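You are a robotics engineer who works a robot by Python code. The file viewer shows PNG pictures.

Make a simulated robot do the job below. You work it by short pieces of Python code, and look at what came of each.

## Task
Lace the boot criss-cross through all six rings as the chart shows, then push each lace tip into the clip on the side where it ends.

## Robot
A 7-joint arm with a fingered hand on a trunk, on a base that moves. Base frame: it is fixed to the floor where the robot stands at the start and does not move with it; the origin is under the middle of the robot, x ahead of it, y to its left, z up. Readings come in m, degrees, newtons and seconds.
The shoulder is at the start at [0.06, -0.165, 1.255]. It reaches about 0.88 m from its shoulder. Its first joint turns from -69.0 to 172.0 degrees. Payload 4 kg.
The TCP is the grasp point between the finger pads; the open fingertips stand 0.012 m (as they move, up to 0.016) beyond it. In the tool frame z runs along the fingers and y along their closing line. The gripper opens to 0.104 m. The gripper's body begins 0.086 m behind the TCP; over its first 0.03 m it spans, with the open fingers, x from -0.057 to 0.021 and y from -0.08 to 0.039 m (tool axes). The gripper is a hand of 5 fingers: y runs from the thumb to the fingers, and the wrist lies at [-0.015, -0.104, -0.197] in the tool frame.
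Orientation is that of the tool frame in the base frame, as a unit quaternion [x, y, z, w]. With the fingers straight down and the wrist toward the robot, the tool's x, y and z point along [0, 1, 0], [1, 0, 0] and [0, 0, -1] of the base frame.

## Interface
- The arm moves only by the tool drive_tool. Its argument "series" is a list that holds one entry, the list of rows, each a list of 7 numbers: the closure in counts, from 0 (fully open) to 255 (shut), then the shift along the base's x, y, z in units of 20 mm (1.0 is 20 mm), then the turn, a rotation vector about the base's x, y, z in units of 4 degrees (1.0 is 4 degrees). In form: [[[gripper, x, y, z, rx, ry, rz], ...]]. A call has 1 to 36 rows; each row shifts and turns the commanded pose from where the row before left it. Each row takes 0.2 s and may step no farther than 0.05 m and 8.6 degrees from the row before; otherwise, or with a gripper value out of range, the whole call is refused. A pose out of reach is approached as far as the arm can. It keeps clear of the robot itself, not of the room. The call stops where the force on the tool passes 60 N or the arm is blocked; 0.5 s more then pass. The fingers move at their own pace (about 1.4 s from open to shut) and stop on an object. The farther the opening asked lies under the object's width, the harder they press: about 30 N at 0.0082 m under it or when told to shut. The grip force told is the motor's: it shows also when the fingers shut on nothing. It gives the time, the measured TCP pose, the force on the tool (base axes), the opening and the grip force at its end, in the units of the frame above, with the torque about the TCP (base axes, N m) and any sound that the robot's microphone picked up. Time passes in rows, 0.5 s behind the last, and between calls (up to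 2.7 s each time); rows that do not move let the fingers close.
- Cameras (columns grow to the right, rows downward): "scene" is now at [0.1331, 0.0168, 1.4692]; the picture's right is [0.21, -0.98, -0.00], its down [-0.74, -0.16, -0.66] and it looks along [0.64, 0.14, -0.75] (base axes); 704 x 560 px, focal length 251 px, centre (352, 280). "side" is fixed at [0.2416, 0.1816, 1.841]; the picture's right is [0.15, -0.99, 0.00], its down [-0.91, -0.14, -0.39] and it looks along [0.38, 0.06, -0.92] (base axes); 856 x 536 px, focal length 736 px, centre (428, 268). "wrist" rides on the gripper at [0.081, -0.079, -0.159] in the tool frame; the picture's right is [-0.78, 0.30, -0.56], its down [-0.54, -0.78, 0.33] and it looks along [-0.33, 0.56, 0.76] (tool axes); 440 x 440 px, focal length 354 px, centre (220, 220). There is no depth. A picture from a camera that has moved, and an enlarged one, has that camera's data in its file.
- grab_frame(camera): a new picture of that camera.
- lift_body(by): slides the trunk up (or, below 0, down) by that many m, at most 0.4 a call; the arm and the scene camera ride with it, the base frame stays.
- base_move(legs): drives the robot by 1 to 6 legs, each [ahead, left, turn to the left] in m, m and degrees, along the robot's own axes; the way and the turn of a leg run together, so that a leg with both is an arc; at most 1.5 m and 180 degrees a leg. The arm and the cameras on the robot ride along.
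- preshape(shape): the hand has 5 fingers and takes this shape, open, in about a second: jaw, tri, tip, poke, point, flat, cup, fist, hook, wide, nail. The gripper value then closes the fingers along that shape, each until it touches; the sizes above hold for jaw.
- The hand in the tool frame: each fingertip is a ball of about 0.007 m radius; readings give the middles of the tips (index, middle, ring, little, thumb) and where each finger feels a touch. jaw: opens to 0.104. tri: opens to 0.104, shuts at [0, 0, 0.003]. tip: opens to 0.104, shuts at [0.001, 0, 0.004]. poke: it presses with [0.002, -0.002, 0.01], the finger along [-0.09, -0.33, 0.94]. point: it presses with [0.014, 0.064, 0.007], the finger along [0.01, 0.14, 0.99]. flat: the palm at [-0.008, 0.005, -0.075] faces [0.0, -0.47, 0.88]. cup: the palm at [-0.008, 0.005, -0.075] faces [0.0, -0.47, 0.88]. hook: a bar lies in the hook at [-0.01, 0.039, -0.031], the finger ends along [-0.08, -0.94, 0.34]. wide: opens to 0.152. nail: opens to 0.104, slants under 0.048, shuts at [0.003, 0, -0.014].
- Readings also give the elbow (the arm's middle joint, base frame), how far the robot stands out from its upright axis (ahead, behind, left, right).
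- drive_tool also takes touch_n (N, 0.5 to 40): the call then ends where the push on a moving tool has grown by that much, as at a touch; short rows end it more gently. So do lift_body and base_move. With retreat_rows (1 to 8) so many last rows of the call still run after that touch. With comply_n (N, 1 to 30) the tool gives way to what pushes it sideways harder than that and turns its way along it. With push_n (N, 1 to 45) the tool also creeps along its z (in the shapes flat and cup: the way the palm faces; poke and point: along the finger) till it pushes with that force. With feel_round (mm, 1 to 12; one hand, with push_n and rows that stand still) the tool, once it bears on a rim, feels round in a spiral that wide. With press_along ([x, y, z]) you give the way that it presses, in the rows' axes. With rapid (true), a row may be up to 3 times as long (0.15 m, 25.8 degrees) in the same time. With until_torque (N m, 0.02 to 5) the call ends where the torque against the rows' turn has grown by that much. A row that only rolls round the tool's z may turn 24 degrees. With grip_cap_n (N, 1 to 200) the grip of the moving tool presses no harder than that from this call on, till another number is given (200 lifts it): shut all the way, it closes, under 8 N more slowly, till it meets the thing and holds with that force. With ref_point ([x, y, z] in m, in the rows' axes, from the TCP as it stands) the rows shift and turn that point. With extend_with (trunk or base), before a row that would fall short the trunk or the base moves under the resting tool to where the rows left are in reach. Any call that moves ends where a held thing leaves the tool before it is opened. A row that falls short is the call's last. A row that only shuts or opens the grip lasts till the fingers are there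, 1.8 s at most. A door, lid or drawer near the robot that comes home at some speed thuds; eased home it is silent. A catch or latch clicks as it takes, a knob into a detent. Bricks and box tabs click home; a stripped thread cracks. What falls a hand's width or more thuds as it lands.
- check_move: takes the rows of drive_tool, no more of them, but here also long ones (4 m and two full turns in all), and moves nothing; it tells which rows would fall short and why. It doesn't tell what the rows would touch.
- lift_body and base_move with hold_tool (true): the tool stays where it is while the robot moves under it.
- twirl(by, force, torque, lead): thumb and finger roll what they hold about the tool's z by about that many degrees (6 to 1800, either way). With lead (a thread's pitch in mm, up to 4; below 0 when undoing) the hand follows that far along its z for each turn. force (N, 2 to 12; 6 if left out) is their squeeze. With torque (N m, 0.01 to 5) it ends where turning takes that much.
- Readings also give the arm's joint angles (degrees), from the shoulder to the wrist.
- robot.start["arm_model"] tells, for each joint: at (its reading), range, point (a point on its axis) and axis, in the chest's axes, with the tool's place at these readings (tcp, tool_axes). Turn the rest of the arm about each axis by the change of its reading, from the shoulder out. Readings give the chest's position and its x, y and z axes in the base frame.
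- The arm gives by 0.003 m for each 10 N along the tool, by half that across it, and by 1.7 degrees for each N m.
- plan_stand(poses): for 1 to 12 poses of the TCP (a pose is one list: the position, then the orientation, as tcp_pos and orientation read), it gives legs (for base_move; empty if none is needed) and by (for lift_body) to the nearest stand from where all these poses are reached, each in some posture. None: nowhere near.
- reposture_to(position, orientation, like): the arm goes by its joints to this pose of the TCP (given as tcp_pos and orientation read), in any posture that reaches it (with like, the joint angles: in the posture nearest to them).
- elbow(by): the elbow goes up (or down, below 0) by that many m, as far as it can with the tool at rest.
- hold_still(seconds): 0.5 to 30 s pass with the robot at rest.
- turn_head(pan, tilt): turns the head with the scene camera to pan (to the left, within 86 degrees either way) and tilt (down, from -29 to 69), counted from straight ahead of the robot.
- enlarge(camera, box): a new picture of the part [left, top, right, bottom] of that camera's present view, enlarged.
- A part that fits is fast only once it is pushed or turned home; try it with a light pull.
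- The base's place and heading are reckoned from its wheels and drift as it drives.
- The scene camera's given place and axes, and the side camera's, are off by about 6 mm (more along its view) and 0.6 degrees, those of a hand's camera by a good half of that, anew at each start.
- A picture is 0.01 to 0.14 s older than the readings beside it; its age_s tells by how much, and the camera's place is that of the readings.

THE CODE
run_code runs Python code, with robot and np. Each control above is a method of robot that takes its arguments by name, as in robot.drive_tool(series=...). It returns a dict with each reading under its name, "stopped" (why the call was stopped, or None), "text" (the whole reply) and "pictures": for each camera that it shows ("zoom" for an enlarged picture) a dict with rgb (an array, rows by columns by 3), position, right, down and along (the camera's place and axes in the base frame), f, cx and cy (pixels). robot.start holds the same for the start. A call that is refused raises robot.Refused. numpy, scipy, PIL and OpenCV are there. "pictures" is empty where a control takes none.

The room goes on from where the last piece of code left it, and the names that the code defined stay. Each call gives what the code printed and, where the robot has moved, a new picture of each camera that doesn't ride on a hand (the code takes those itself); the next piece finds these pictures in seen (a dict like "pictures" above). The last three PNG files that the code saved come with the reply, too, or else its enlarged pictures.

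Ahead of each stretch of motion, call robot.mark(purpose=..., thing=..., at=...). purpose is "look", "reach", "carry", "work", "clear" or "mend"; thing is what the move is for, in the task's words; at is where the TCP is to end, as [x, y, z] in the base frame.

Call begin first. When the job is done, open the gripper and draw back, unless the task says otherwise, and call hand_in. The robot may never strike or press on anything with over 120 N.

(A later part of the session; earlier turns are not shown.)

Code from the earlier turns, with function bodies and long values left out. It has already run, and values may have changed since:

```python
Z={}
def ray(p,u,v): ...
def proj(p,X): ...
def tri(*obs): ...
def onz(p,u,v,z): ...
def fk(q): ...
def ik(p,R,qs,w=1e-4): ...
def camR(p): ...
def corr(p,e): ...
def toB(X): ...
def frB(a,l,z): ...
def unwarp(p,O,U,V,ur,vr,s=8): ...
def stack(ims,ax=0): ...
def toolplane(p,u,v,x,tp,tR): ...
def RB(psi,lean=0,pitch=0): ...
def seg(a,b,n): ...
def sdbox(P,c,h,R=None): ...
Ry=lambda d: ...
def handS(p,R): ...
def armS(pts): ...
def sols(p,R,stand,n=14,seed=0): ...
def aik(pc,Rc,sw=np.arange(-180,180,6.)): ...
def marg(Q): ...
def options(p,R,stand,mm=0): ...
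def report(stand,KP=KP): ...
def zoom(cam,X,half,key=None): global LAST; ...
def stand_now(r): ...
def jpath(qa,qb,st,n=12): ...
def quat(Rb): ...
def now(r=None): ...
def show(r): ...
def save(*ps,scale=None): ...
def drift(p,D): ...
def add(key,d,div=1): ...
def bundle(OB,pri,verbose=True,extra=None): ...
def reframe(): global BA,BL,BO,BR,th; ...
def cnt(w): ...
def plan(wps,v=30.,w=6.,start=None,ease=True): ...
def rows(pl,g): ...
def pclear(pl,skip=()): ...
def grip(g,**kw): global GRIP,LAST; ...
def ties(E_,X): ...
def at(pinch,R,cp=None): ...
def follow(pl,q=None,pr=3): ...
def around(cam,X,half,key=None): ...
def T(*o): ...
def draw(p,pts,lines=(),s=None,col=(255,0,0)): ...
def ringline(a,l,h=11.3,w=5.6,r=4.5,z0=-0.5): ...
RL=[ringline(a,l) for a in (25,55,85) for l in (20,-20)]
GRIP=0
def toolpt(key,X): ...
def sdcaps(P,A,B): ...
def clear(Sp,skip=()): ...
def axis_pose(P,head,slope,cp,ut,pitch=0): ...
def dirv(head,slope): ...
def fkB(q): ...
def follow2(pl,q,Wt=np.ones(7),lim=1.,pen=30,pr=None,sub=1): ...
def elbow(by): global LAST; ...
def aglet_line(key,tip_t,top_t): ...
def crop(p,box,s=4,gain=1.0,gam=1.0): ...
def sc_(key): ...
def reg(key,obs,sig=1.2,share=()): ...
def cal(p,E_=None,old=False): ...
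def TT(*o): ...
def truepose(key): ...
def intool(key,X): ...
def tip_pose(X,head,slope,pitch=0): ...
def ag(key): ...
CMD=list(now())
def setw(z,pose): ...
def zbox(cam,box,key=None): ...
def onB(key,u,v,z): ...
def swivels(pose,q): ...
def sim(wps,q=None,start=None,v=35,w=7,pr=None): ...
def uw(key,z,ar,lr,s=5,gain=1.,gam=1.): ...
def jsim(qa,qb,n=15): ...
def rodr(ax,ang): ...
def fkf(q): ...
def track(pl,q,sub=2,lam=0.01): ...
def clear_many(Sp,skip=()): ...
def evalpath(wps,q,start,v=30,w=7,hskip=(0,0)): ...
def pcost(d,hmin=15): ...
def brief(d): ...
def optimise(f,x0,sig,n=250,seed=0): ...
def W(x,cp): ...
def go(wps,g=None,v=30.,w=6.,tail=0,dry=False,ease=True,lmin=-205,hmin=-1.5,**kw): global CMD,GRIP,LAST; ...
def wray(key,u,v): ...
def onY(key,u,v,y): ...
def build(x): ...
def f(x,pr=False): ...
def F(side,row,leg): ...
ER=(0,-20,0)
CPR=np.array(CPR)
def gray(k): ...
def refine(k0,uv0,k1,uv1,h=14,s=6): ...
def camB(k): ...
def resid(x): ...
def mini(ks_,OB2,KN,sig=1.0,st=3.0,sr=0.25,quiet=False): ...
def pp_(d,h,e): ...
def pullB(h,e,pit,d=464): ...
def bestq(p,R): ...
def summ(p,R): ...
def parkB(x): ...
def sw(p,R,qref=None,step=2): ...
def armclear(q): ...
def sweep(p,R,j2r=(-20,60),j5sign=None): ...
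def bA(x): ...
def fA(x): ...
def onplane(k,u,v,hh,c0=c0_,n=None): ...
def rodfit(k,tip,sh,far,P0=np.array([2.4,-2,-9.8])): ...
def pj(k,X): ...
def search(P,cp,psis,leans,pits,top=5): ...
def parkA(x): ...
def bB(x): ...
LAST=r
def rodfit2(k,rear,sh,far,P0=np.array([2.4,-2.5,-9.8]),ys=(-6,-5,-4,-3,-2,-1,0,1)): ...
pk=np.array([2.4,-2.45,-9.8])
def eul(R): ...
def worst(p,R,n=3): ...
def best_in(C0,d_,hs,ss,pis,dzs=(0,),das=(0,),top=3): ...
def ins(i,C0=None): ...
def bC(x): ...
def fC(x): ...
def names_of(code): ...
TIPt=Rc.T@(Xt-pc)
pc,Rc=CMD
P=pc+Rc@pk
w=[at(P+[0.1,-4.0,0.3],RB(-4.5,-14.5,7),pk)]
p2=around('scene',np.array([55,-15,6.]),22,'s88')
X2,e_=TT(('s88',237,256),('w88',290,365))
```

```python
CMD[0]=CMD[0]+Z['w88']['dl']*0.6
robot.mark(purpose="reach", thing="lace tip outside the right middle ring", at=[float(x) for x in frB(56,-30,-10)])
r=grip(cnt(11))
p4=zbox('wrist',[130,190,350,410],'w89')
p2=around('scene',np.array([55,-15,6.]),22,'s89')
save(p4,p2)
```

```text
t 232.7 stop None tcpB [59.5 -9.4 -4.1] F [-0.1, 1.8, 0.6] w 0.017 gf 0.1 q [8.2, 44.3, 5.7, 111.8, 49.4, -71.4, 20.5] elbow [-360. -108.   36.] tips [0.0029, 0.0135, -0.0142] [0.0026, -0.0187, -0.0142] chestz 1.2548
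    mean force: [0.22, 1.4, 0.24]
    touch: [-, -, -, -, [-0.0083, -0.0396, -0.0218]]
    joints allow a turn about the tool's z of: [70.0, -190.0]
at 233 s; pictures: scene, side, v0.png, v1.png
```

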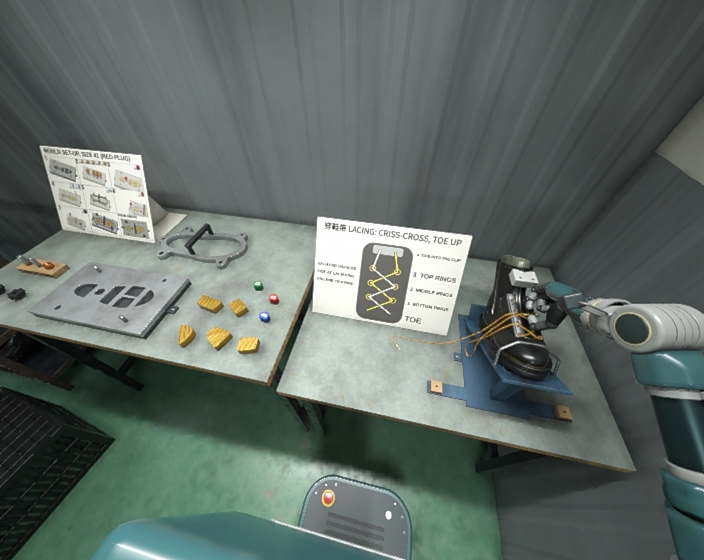

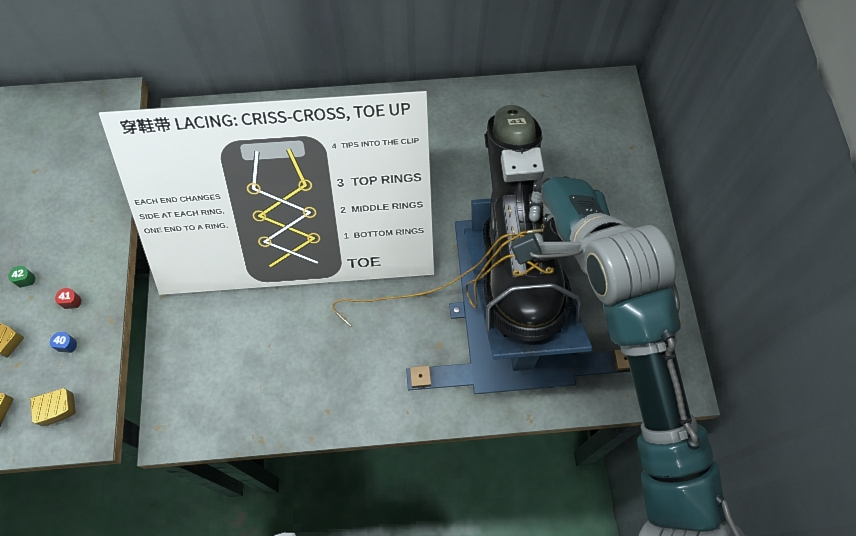

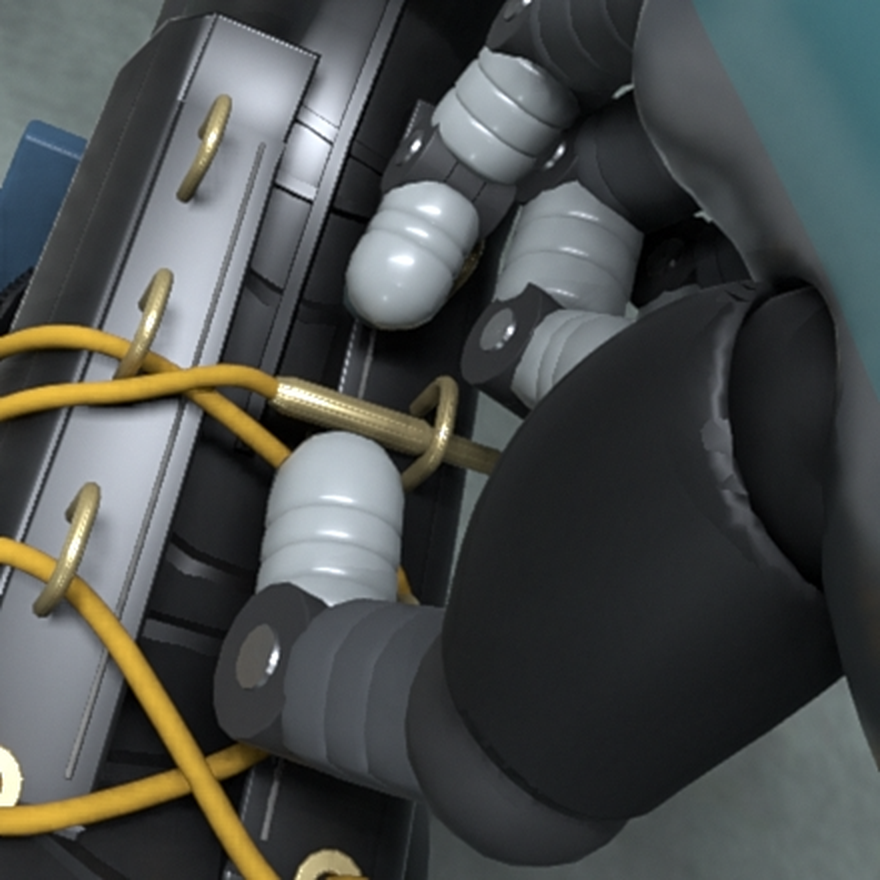

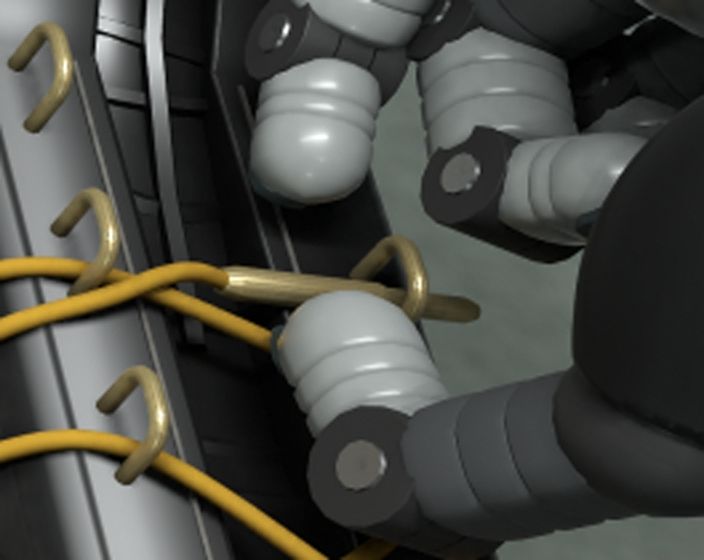

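```python
reg('s89',[(F('L',1,'f'),(123,478)),(F('L',1,'b'),(104,407)),(F('L',2,'b'),(58,230)),(F('L',3,'f'),(32,127)),(F('L',3,'b'),(15,64)),(F('R',2,'b'),(355,274))])
reg('w89',[(F('L',1,'f'),(42,610)),(F('L',1,'b'),(72,519)),(F('L',2,'b'),(144,307)),(F('L',3,'f'),(185,196)),(F('L',3,'b'),(203,135)),(F('R',2,'b'),(415,411))])
X2,e_=TT(('s89',225,277),('w89',276,391)); print('rear',X2,e_)
for z in (1.45,2.5): print(z,'tip',onB('s89',480,312,z),'rear',onB('s89',225,277,z),onB('w89',276,391,z),onB('w89',490,461,z))
for l in (-28.5,-29.3):
    print(l,search([55.5,l,-0.8],CPR,range(-6,10,1),[-15,-10,-5],range(-2,8,2),top=4))
```

```text
s89 shift [ 0.11  0.74 -0.65] res [ 0.2 -2.5  0.8 -0.5 -0.1  0.3 -1.9 -1.2 -0.9  1.5  1.6  2.5]
w89 shift [ 0.82  0.03 -0.49] res [-0.1 -0.7  0.9 -1.   0.4  0.6 -2.7  0.2 -0.2  1.   1.5  0.1]
rear [54.   0.7  2.9] [0.0, 0.0]
1.45 tip [ 56.1 -34.1   1.4] rear [55.2 -0.3  1.5] [54.8  0.3  1.4] [ 56.3 -31.    1.4]
2.5 tip [ 55.2 -33.3   2.5] rear [54.4  0.4  2.5] [54.3  0.6  2.5] [ 55.7 -30.5   2.5]
-28.5 [(-1.9, -4, -15, -2, 'flapR'), (-1.9, -2, -15, 0, 'flapR'), (-1.9, 0, -15, 2, 'flapR'), (-1.9, 1, -15, 4, 'flapR')]
-29.3 [(-1.3, -4, -15, -2, 'flapR'), (-1.3, -2, -15, 0, 'flapR'), (-1.3, 1, -15, 4, 'flapR'), (-1.3, 2, -15, 6, 'flapR')]
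at 233 s; pictures: none, as the robot has not moved
```

```python
CMD[0]=CMD[0]+Z['w89']['dl']*0.6
pc,Rc=CMD
R1=RB(1,-13,3)
wps=[(pc+np.array([0,1.8,1.5]),Rc),(pc+np.array([-0.5,2,12.]),Rc), at(np.array([55.5,-17,22]),RB(-1,-12,5),CPR), at(np.array([55.5,-27,20]),R1,CPR), at(np.array([55.6,-29.6,8]),R1,CPR)]
r=go(wps,g=cnt(11),v=8,w=3,tail=1,hmin=-4)
p2=zbox('wrist',[130,190,350,410],'w90')
p3=around('scene',np.array([55,-15,6.]),26,'s90')
save(draw(Z['w90'],[],RL),p3)
```

```text
rows 9 hand ((-0.7, 'rings'), 0, 8) elbow l min -124 joint margin 32 err 0.1 arm (96.5, 'toe') end [  11.   48.    5.  106.   57.  -74.   13. -348. -122.   53.]
t 234.8 stop None tcpB [ 55.4 -27.9  -2.7] F [-0.8, 0.7, -0.2] w 0.0115 gf 0.1 q [10.7, 48.0, 5.0, 107.5, 56.5, -73.9, 13.2] elbow [-351. -122.   59.] tips [0.0029, 0.0135, -0.0142] [0.0032, -0.0137, -0.0144] chestz 1.2548
    joints allow a turn about the tool's z of: [70.0, -180.0]
read-cmd [-2.06  2.2   0.08] [-0.11 -0.49  0.26]
at 235 s; pictures: scene, side, v0.png, v1.png
```

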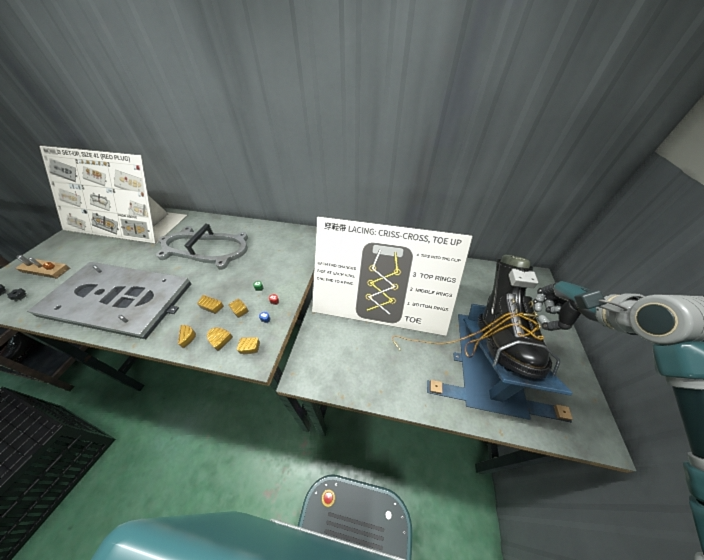

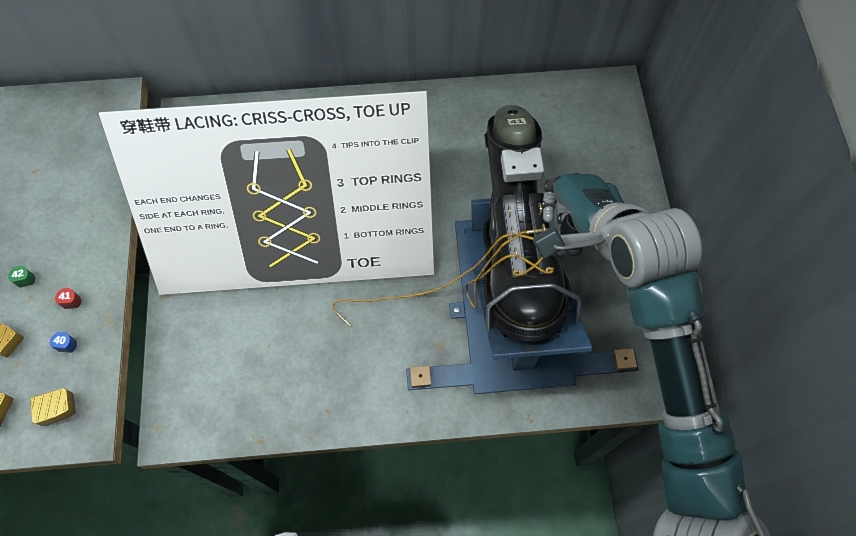

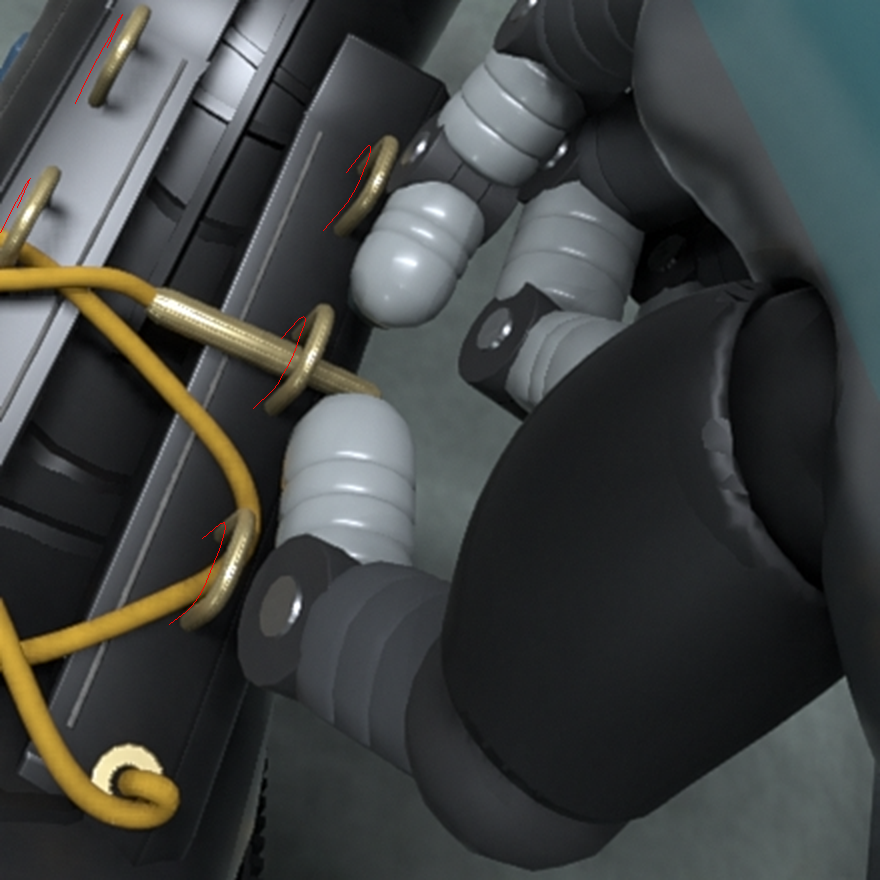

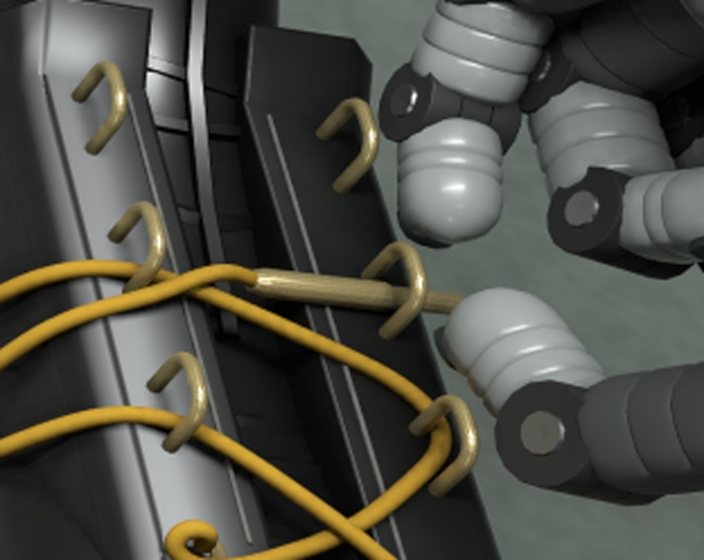

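```python
reg('w90',[(F('R',1,'f'),(188,622)),(F('R',1,'b'),(218,535)),(F('R',2,'f'),(272,407)),(F('R',2,'b'),(300,331)),(F('R',3,'f'),(343,229)),(F('R',3,'b'),(365,168)),(F('L',3,'f'),(97,100)),(ER,(127,777))])
reg('s90',[(F('L',1,'f'),(171,446)),(F('L',1,'b'),(154,385)),(F('L',2,'b'),(114,236)),(F('L',3,'f'),(92,150)),(F('L',3,'b'),(78,96)),(F('R',2,'b'),(368,273)),(F('R',2,'f'),(386,333)),(F('R',3,'f'),(340,187)),(F('R',3,'b'),(323,133)),(F('R',1,'f'),(437,491))])
X2,e_=TT(('s90',255,277),('w90',154,303)); print('rear',X2,e_)
for z in (0.5,1.45): print(z,onB('w90',379,392,z),onB('w90',330,377,z),onB('s90',450,303,z))
p,R=truepose('w90'); print('pocket',p+R@CPR,'ball',p+R@np.array([3.3,0,-14]))
```

```text
w90 shift [-1.49  2.01 -0.58] res [ 2.1 -3.7  4.6 -1.6  0.  -2.7 -1.2  3.4 -3.3 -1.7 -2.9  0.9 -3.3  0.3  1.4  4.9]
s90 shift [ 1.03  0.27 -1.81] res [-0.7 -0.9  0.7  1.6  1.   1.1 -0.6 -1.6 -0.1  1.3  0.5  3.2  0.4 -1.2 -0.6 -1.1 -0.3  0.8 -0.3 -2.9]
rear [54.1  0.4  2.2] [0.0004, 0.0004]
0.5 [ 57.6 -33.3   0.5] [ 56.4 -26.    0.5] [ 56.8 -31.2   0.5]
1.45 [ 57.1 -33.    1.4] [ 55.9 -25.8   1.4] [ 56.  -30.5   1.4]
pocket [ 54.1075 -27.595    7.4173] ball [ 55.2322 -28.0704  10.9583]
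at 235 s; pictures: none, as the robot has not moved
```

```python
CMD[0]=CMD[0]+Z['w90']['dl']
R1=RB(2,-13,3)
r=go([at(np.array([56.4,-29.3,4.5]),R1,CPR),at(np.array([56.5,-29.3,-1.0]),R1,CPR)],v=2,w=2,tail=0,hmin=-4,touch_n=1.5)
p2=zbox('wrist',[130,190,350,410],'w91')
p3=around('scene',np.array([55,-15,6.]),26,'s91')
save(draw(Z['w91'],[],RL),p3)
```

```text
rows 7 hand ((-1.7, 'flapR'), 6, 7) elbow l min -122 joint margin 37 err 0.0 arm (100.7, 'toe') end [  11.   48.    5.  105.   58.  -73.   11. -350. -121.   51.]
t 236.7 stop None tcpB [ 57.4 -30.  -10. ] F [0.1, 0.2, 0.5] w 0.0115 gf 0.1 q [10.6, 47.8, 4.7, 106.1, 57.1, -72.9, 11.4] elbow [-356. -119.   53.] tips [0.0029, 0.0135, -0.0142] [0.0032, -0.0137, -0.0144] chestz 1.2548
    joints allow a turn about the tool's z of: [150.0, -180.0]
read-cmd [-1.01 -0.18  1.78] [ 0.01 -0.17 -0.03]
at 237 s; pictures: scene, side, v0.png, v1.png
```

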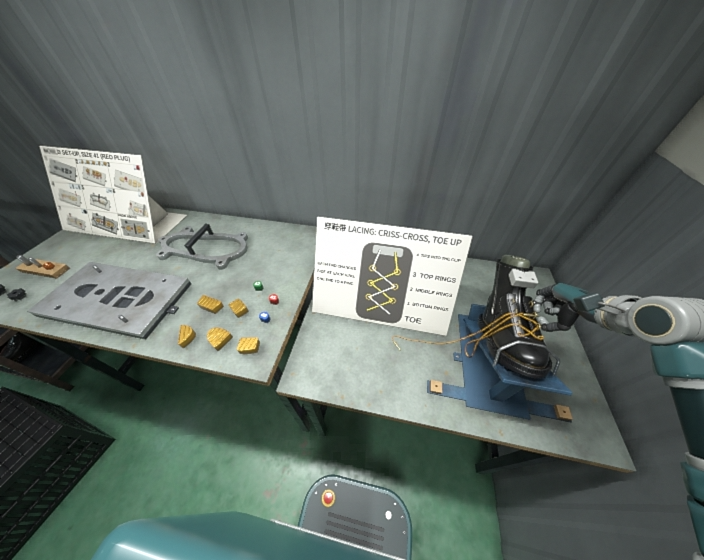

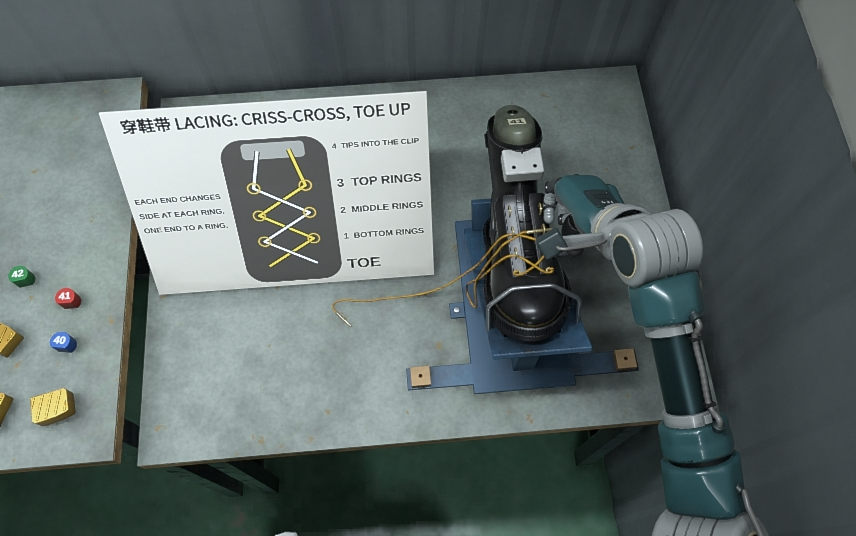

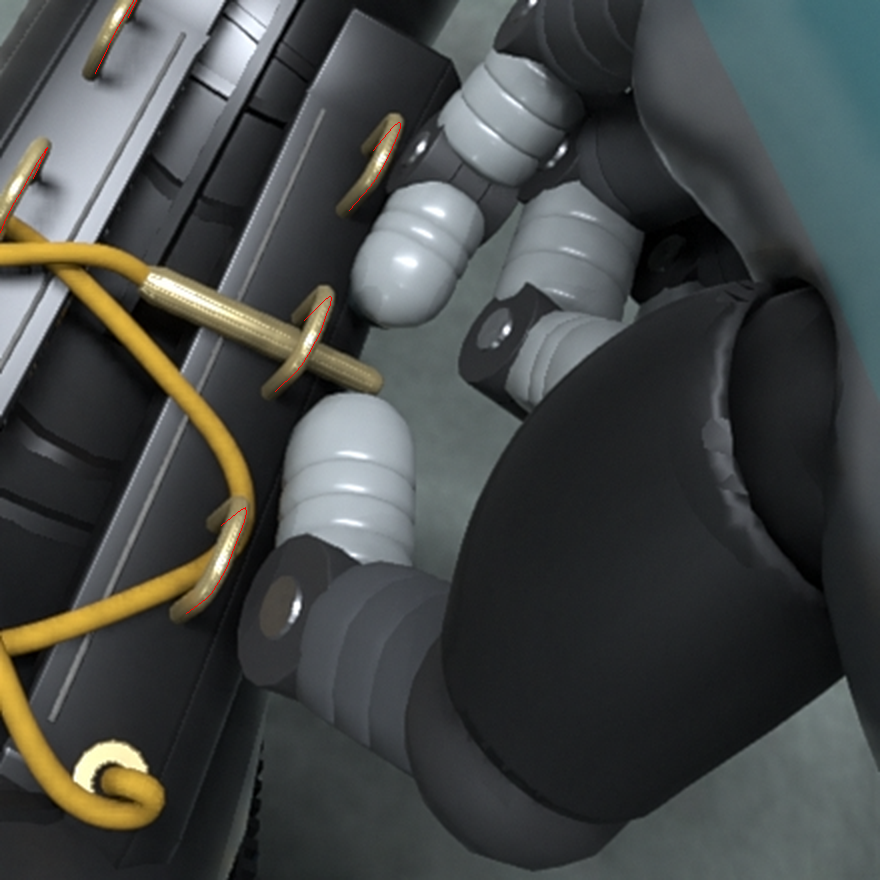

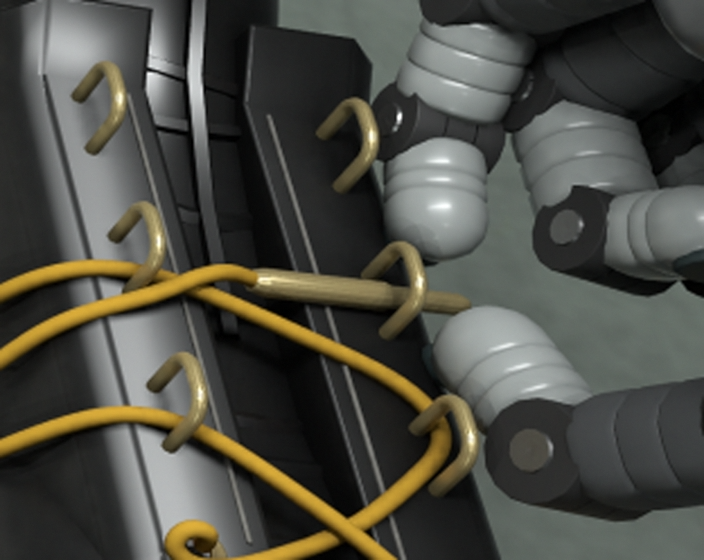

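```python
import inspect
print(toB(CMD[0]), eul(CMD[1]), GRIP)
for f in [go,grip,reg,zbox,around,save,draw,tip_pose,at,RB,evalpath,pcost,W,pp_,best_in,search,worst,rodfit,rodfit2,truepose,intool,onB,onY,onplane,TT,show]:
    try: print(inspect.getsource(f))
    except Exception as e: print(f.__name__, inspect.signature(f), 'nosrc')
```

```text
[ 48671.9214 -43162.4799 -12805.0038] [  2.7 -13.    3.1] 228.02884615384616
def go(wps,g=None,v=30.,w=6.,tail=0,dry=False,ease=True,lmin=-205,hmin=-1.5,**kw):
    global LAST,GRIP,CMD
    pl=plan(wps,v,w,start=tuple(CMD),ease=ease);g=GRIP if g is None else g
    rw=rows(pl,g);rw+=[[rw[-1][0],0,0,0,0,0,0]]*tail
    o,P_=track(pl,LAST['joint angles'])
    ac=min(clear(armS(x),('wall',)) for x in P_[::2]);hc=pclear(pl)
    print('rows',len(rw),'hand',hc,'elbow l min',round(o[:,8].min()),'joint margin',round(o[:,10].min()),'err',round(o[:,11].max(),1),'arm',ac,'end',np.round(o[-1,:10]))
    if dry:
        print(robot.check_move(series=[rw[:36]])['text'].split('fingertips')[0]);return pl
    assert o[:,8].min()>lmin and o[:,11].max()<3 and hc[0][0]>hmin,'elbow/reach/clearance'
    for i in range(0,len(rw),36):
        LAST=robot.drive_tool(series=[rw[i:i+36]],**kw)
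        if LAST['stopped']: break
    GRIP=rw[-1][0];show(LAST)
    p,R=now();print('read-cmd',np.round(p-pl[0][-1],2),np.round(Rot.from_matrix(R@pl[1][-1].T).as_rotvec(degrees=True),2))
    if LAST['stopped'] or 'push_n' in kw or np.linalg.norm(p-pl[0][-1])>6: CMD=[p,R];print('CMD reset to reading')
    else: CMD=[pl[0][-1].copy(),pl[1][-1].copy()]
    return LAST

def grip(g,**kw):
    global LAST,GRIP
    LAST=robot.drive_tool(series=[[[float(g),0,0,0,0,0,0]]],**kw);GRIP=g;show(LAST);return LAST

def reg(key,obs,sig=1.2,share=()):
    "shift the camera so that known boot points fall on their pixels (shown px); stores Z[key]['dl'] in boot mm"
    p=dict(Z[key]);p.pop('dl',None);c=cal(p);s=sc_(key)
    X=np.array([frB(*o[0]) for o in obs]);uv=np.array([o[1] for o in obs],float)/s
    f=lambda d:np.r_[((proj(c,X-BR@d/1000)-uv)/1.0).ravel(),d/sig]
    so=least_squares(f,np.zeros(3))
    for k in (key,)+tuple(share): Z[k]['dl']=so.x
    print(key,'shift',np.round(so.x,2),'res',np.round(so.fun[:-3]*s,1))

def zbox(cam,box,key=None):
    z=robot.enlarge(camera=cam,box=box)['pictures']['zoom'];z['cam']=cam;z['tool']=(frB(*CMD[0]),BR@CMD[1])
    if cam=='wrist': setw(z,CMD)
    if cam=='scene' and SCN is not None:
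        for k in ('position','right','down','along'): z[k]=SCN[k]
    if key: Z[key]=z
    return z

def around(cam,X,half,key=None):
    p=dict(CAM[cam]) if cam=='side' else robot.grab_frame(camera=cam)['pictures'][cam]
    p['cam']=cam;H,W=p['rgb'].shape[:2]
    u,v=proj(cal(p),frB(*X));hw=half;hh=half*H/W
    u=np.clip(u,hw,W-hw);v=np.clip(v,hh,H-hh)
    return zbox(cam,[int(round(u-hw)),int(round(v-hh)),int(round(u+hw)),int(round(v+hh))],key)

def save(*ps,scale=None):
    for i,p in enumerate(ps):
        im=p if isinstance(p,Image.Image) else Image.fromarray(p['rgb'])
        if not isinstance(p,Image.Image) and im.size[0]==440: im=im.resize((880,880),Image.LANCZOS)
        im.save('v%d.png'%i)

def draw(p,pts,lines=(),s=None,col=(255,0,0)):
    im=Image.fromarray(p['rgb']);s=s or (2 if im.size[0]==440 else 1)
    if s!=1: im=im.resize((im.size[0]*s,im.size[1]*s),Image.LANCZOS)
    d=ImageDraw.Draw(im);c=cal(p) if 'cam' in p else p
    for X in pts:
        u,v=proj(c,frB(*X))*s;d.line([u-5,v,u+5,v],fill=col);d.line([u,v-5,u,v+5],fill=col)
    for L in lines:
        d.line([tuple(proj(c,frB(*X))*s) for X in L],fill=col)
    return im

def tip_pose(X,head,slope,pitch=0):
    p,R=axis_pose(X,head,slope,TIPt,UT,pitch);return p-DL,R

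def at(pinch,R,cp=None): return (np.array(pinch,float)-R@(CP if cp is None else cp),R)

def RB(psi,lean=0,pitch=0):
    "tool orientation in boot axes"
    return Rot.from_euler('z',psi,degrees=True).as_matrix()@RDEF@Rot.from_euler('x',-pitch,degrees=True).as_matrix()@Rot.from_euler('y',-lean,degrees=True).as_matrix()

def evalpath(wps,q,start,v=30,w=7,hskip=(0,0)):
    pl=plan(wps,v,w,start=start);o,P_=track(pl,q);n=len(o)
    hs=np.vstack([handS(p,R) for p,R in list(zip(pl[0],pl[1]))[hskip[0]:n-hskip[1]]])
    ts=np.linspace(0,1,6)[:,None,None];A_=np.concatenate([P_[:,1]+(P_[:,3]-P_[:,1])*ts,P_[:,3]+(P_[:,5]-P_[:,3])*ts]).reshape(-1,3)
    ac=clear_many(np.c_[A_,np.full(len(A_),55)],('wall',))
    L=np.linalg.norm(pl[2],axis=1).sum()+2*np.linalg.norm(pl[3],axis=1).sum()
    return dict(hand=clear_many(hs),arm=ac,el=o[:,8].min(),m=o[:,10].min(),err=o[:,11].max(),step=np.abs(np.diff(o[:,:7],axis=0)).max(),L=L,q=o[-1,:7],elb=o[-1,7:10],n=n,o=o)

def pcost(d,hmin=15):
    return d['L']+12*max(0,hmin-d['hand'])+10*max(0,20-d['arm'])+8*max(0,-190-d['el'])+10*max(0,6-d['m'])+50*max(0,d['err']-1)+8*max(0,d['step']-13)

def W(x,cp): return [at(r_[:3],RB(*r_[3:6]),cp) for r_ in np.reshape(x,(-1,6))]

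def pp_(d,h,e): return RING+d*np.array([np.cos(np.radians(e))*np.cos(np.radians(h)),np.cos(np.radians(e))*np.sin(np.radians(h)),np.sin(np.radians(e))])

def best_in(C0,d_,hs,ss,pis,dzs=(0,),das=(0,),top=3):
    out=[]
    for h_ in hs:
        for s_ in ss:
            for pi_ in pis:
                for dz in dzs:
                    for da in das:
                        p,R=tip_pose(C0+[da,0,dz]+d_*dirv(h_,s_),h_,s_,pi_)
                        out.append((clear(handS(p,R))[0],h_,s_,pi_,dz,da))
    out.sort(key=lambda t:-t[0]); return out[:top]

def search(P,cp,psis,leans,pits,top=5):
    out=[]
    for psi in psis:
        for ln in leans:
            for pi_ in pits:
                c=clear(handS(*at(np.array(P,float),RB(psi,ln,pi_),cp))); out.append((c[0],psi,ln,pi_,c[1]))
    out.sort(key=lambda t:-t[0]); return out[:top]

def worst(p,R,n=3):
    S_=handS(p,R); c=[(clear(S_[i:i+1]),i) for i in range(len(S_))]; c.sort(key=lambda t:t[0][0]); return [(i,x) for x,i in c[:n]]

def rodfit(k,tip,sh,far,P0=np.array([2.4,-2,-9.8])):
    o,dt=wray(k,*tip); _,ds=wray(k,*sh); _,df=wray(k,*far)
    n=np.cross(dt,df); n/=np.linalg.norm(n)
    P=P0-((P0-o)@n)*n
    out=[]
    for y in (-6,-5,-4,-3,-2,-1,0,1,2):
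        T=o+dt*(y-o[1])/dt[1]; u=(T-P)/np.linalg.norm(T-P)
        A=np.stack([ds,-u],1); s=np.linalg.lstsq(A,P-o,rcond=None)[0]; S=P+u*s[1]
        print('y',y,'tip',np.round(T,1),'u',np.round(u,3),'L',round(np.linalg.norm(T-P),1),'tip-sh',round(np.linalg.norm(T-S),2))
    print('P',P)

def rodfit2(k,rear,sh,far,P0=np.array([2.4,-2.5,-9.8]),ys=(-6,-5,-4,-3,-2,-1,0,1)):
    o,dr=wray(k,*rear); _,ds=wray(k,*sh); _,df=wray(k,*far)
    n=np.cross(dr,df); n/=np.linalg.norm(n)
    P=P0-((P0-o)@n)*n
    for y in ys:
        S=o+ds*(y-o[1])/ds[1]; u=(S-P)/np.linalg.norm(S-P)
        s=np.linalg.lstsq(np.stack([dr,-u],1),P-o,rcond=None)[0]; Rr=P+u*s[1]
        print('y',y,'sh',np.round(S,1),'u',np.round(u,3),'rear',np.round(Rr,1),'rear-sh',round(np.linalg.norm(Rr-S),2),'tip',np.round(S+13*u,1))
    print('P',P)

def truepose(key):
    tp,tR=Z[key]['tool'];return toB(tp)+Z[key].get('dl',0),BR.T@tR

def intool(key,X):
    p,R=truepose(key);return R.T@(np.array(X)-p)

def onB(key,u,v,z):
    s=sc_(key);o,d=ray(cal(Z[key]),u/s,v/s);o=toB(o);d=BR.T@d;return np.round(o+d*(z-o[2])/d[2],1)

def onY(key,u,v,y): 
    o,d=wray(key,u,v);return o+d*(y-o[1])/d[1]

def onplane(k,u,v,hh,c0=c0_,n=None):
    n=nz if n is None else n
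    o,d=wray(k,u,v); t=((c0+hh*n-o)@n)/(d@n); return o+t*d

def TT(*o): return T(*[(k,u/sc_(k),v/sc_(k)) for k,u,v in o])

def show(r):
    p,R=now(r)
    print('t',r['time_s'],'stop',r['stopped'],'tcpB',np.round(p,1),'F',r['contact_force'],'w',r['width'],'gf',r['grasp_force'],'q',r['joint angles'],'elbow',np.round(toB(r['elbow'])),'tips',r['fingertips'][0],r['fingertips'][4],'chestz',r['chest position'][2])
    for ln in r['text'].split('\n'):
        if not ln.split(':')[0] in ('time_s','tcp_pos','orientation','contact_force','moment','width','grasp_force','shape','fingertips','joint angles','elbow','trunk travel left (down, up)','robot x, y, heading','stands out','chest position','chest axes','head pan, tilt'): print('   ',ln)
at 237 s; pictures: none, as the robot has not moved
```

```python
print(CMD[0]); 
reg('w91',[(F('R',1,'f'),(177,615)),(F('R',1,'b'),(213,524)),(F('R',2,'f'),(268,394)),(F('R',3,'f'),(344,211)),(F('R',3,'b'),(367,146)),(F('L',3,'f'),(91,73)),(ER,(111,770))])
save(draw(Z['w91'],[],RL),Z['s91'])
```

```text
[ 58.3874 -29.7956 -11.8228]
w91 shift [-0.53 -0.72  1.47] res [ 1.8 -5.9  1.5 -2.3  0.5 -4.4 -1.9 -1.3 -0.7  4.5 -1.3  1.1 -0.3  8. ]
at 237 s; pictures: v0.png, v1.png
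```

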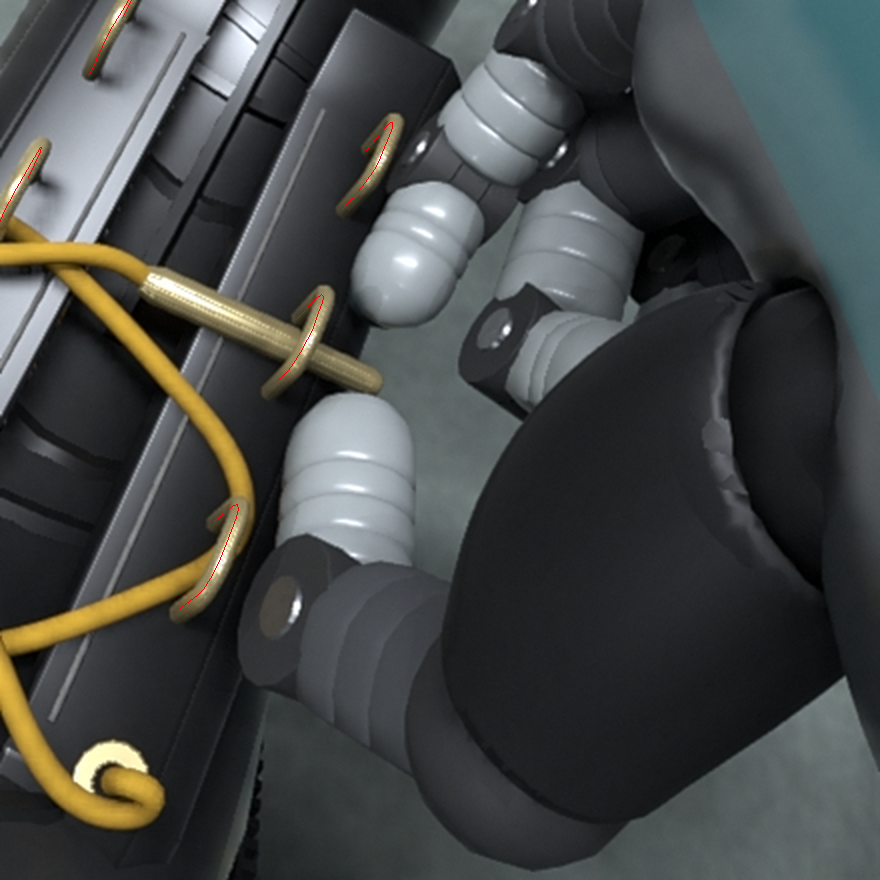

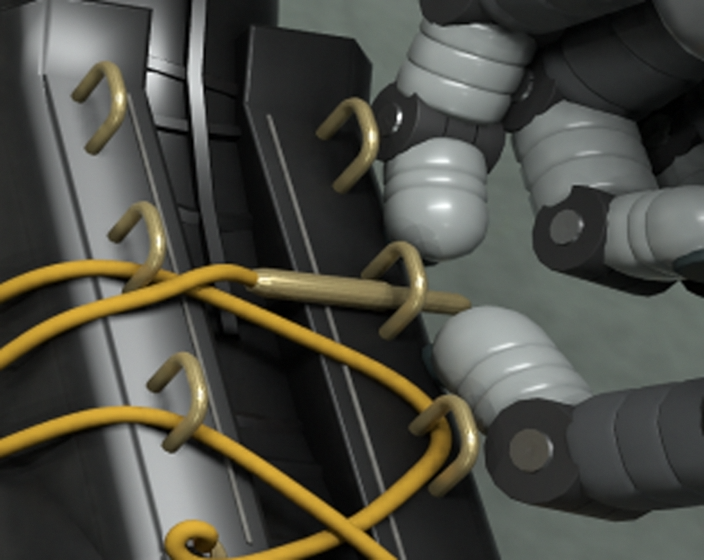

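```python
reg('s91',[(F('R',1,'f'),(436,489)),(F('R',1,'b'),(417,428)),(F('R',2,'f'),(385,333)),(F('R',2,'b'),(368,274)),(F('R',3,'f'),(338,189)),(F('R',3,'b'),(321,135)),(F('L',3,'f'),(91,150)),(F('L',3,'b'),(77,98)),(F('L',1,'f'),(171,447)),(F('L',1,'b'),(152,386))],sig=4)
print(TT(('w91',381,384),('s91',470,305)));print(TT(('w91',144,284),('s91',254,277)))
p,R=truepose('w91')
print(LAST['text'])
ft=np.array(LAST['fingertips'])*1000
for i in (0,4): print(np.round(p+R@ft[i],1))
print(intool('w91',(57,-33.2,1)))
```

```text
s91 shift [ 0.58  0.62 -1.02] res [-0.5 -0.4 -0.7  1.   0.3 -0.5 -0.6  2.9  0.4 -2.3  0.7 -0.2 -0.2 -0.7  0.2  0.2 -1.5 -1.4  2.   1.2]
(array([ 55.9, -33.2,   2.3]), [0.0002, 0.0002])
(array([53.5,  0.9,  2.9]), [0.0006, 0.0006])
time_s: 236.7
tcp_pos: [0.675, 0.0886, 0.9722]
orientation: [0.594, 0.796, 0.09, -0.074]
contact_force: [0.1, 0.2, 0.5]
moment: [0.0, -0.03, -0.01]
width: 0.0115
grasp_force: 0.1
shape: nail
fingertips: [[0.0029, 0.0135, -0.0142], [-0.0094, -0.0045, -0.0467], [-0.0247, -0.0071, -0.0556], [-0.0364, -0.008, -0.0627], [0.0032, -0.0137, -0.0144]]
joint angles: [10.6, 47.8, 4.7, 106.1, 57.1, -72.9, 11.4]
elbow: [0.2963, -0.0993, 1.0351]
joints allow a turn about the tool's z of: [150.0, -180.0]
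trunk travel left (down, up): [-0.749, 0.161]
robot x, y, heading: [0.0812, 0.2789, 13.3]
stands out: [0.585, 0.24, 0.24, 0.494]
chest position: [0.0871, 0.274, 1.2548]
chest axes: [[0.972, 0.2348, -0.0017], [-0.2348, 0.972, 0.0035], [0.0024, -0.003, 1.0]]
head pan, tilt: [12.1, 48.8]
[ 70.6 -30.4   4.8]
[ 43.4 -31.1   3.7]
[ -0.0247  -0.3532 -11.6917]
at 237 s; pictures: none, as the robot has not moved
```

```python
pc,Rc=CMD
tg=pc+np.array([-0.3,1.6,0.8])
robot.mark(purpose='reach',thing='lace tip in the middle right ring',at=list(frB(*tg)))
go([(tg,Rc)],v=2,touch_n=2)
LAST=robot.drive_tool(series=[[[255.,0,0,0,0,0,0]]],grip_cap_n=5);GRIP=255;show(LAST)
save(zbox('wrist',[130,190,350,410],'w92'),around('scene',(55,-20,0),30,'s92'))
```

```text
rows 1 hand ((-2.0, 'flapR'), 0, 1) elbow l min -121 joint margin 38 err 0.0 arm (101.0, 'toe') end [  11.   48.    5.  106.   57.  -73.   11. -350. -121.   51.]
Traceback (most recent call last):
  File "code216", line 4, in <module>
    go([(tg,Rc)],v=2,touch_n=2)
    ~~^^^^^^^^^^^^^^^^^^^^^^^^^
  File "code73", line 11, in go
    assert o[:,8].min()>lmin and o[:,11].max()<3 and hc[0][0]>hmin,'elbow/reach/clearance'
           ^^^^^^^^^^^^^^^^^^^^^^^^^^^^^^^^^^^^^^^^^^^^^^^^^^^^^^^
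AssertionError: elbow/reach/clearance
at 237 s; pictures: none, as the robot has not moved
```

```python
go([(tg,Rc)],v=2,touch_n=2,hmin=-2.5)
LAST=robot.drive_tool(series=[[[255.,0,0,0,0,0,0]]],grip_cap_n=5);GRIP=255;show(LAST)
save(zbox('wrist',[130,190,350,410],'w92'),around('scene',(55,-20,0),30,'s92'))
```

```text
rows 1 hand ((-2.0, 'flapR'), 0, 1) elbow l min -121 joint margin 38 err 0.0 arm (101.0, 'toe') end [  11.   48.    5.  106.   57.  -73.   11. -350. -121.   51.]
t 237.3 stop None tcpB [ 58.4 -30.2  -9. ] F [-0.4, -0.2, 0.1] w 0.0115 gf 0.0 q [10.8, 47.7, 4.5, 106.3, 57.0, -73.1, 11.7] elbow [-353. -120.   53.] tips [0.0029, 0.0135, -0.0142] [0.0032, -0.0137, -0.0144] chestz 1.2548
    joints allow a turn about the tool's z of: [150.0, -180.0]
read-cmd [ 0.26 -2.02  1.98] [-0.08 -0.25 -0.04]
t 238.8 stop None tcpB [ 58.5 -30.4  -8.8] F [0.8, -0.6, 1.2] w 0.0001 gf 3.5 q [10.9, 47.8, 4.5, 106.3, 57.0, -73.1, 11.7] elbow [-353. -120.   53.] tips [0.0043, 0.0038, -0.0125] [0.0017, -0.0093, -0.0154] chestz 1.2548
    mean force: [0.42, -0.4, 0.3]
    touch: [[0.0038, 0.0001, -0.0086], -, -, -, [0.0023, -0.0036, -0.0086]]
    joints allow a turn about the tool's z of: [150.0, -180.0]
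at 239 s; pictures: scene, side, v0.png, v1.png
```

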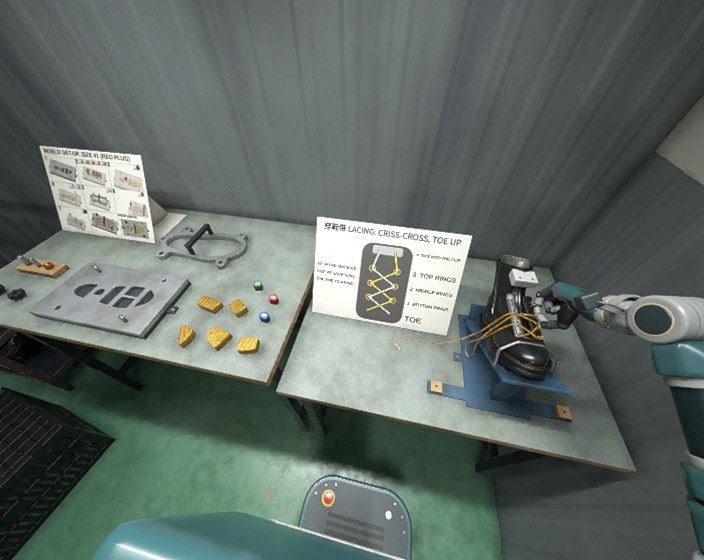

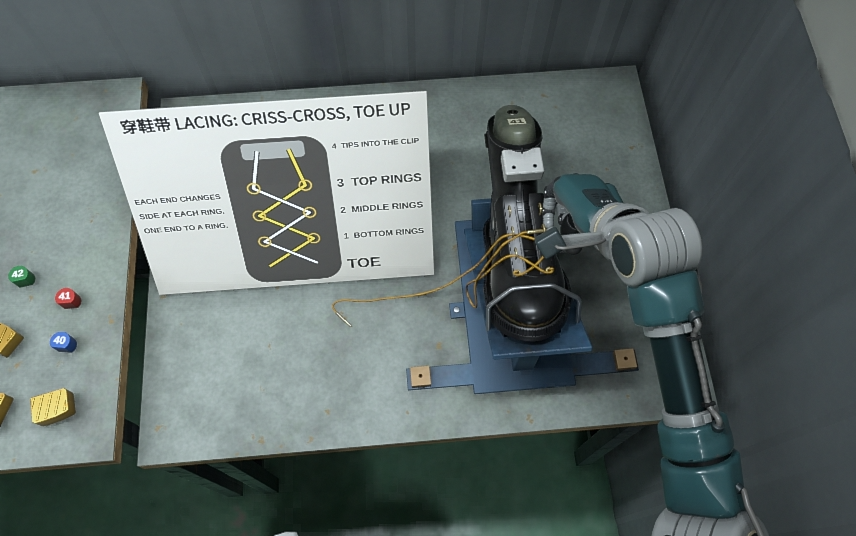

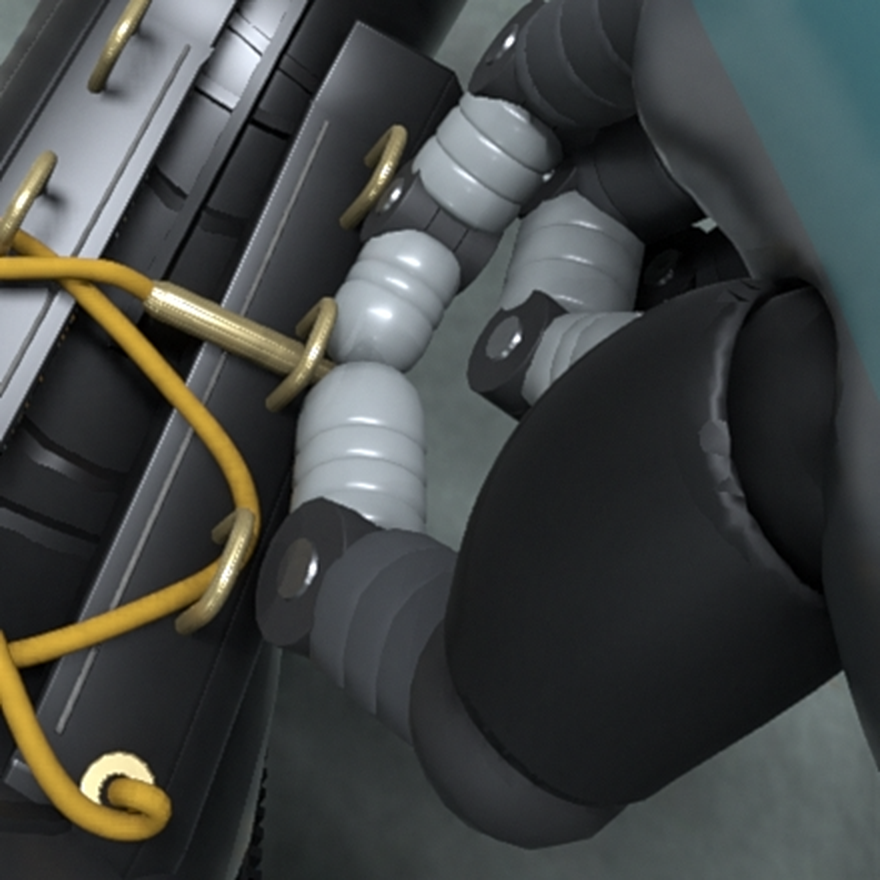

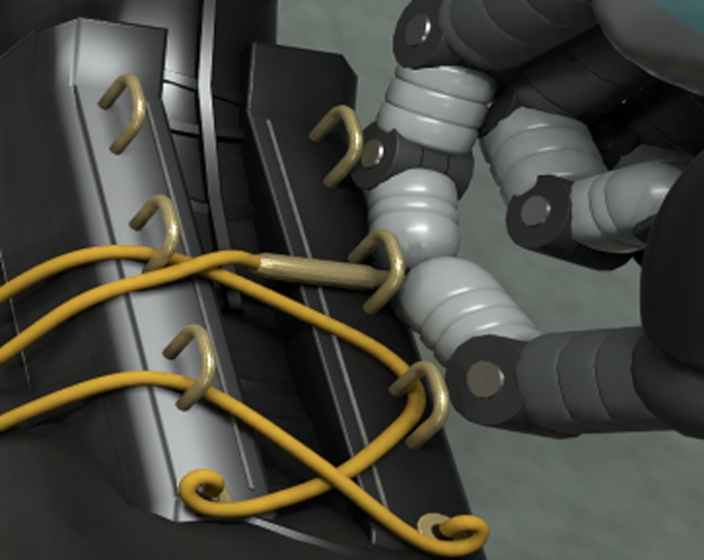

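```python
pc,Rc=CMD
P0=pc+Rc@CPR; print(P0)
wps=[at(P0+[0.4,-7,0.8],Rc,CPR),at(P0+[1,-15,1.8],RB(2,-11,3),CPR),at(P0+[1.5,-30,3.5],RB(2,-6,3),CPR)]
robot.mark(purpose='work',thing='draw lace through the middle right ring',at=list(frB(*wps[-1][0])))
go(wps,v=4,w=3,touch_n=3,hmin=-2.5)
save(zbox('wrist',[130,190,350,410],'w93'),around('scene',(55,-30,0),30,'s93'))
```

```text
[ 56.2 -27.7  -0.2]
rows 10 hand ((-0.9, 'flapR'), 0, 10) elbow l min -132 joint margin 39 err 0.0 arm (101.6, 'toe') end [  11.   51.    4.  105.   54.  -73.    9. -350. -132.   64.]
t 241.1 stop None tcpB [ 60.6 -60.2  -6.4] F [-0.1, -0.8, -0.8] w 0.0001 gf 2.8 q [11.3, 50.6, 3.8, 105.6, 53.9, -73.1, 9.5] elbow [-349. -130.   67.] tips [0.0043, 0.0038, -0.0125] [0.002, -0.0095, -0.0139] chestz 1.2548
    touch: [[0.0024, -0.0012, -0.0092], -, -, -, [0.0022, -0.004, -0.0098]]
    joints allow a turn about the tool's z of: [150.0, -180.0]
read-cmd [ 0.94 -0.66  0.93] [-0.07 -0.31  0.06]
at 241 s; pictures: scene, side, v0.png, v1.png
```

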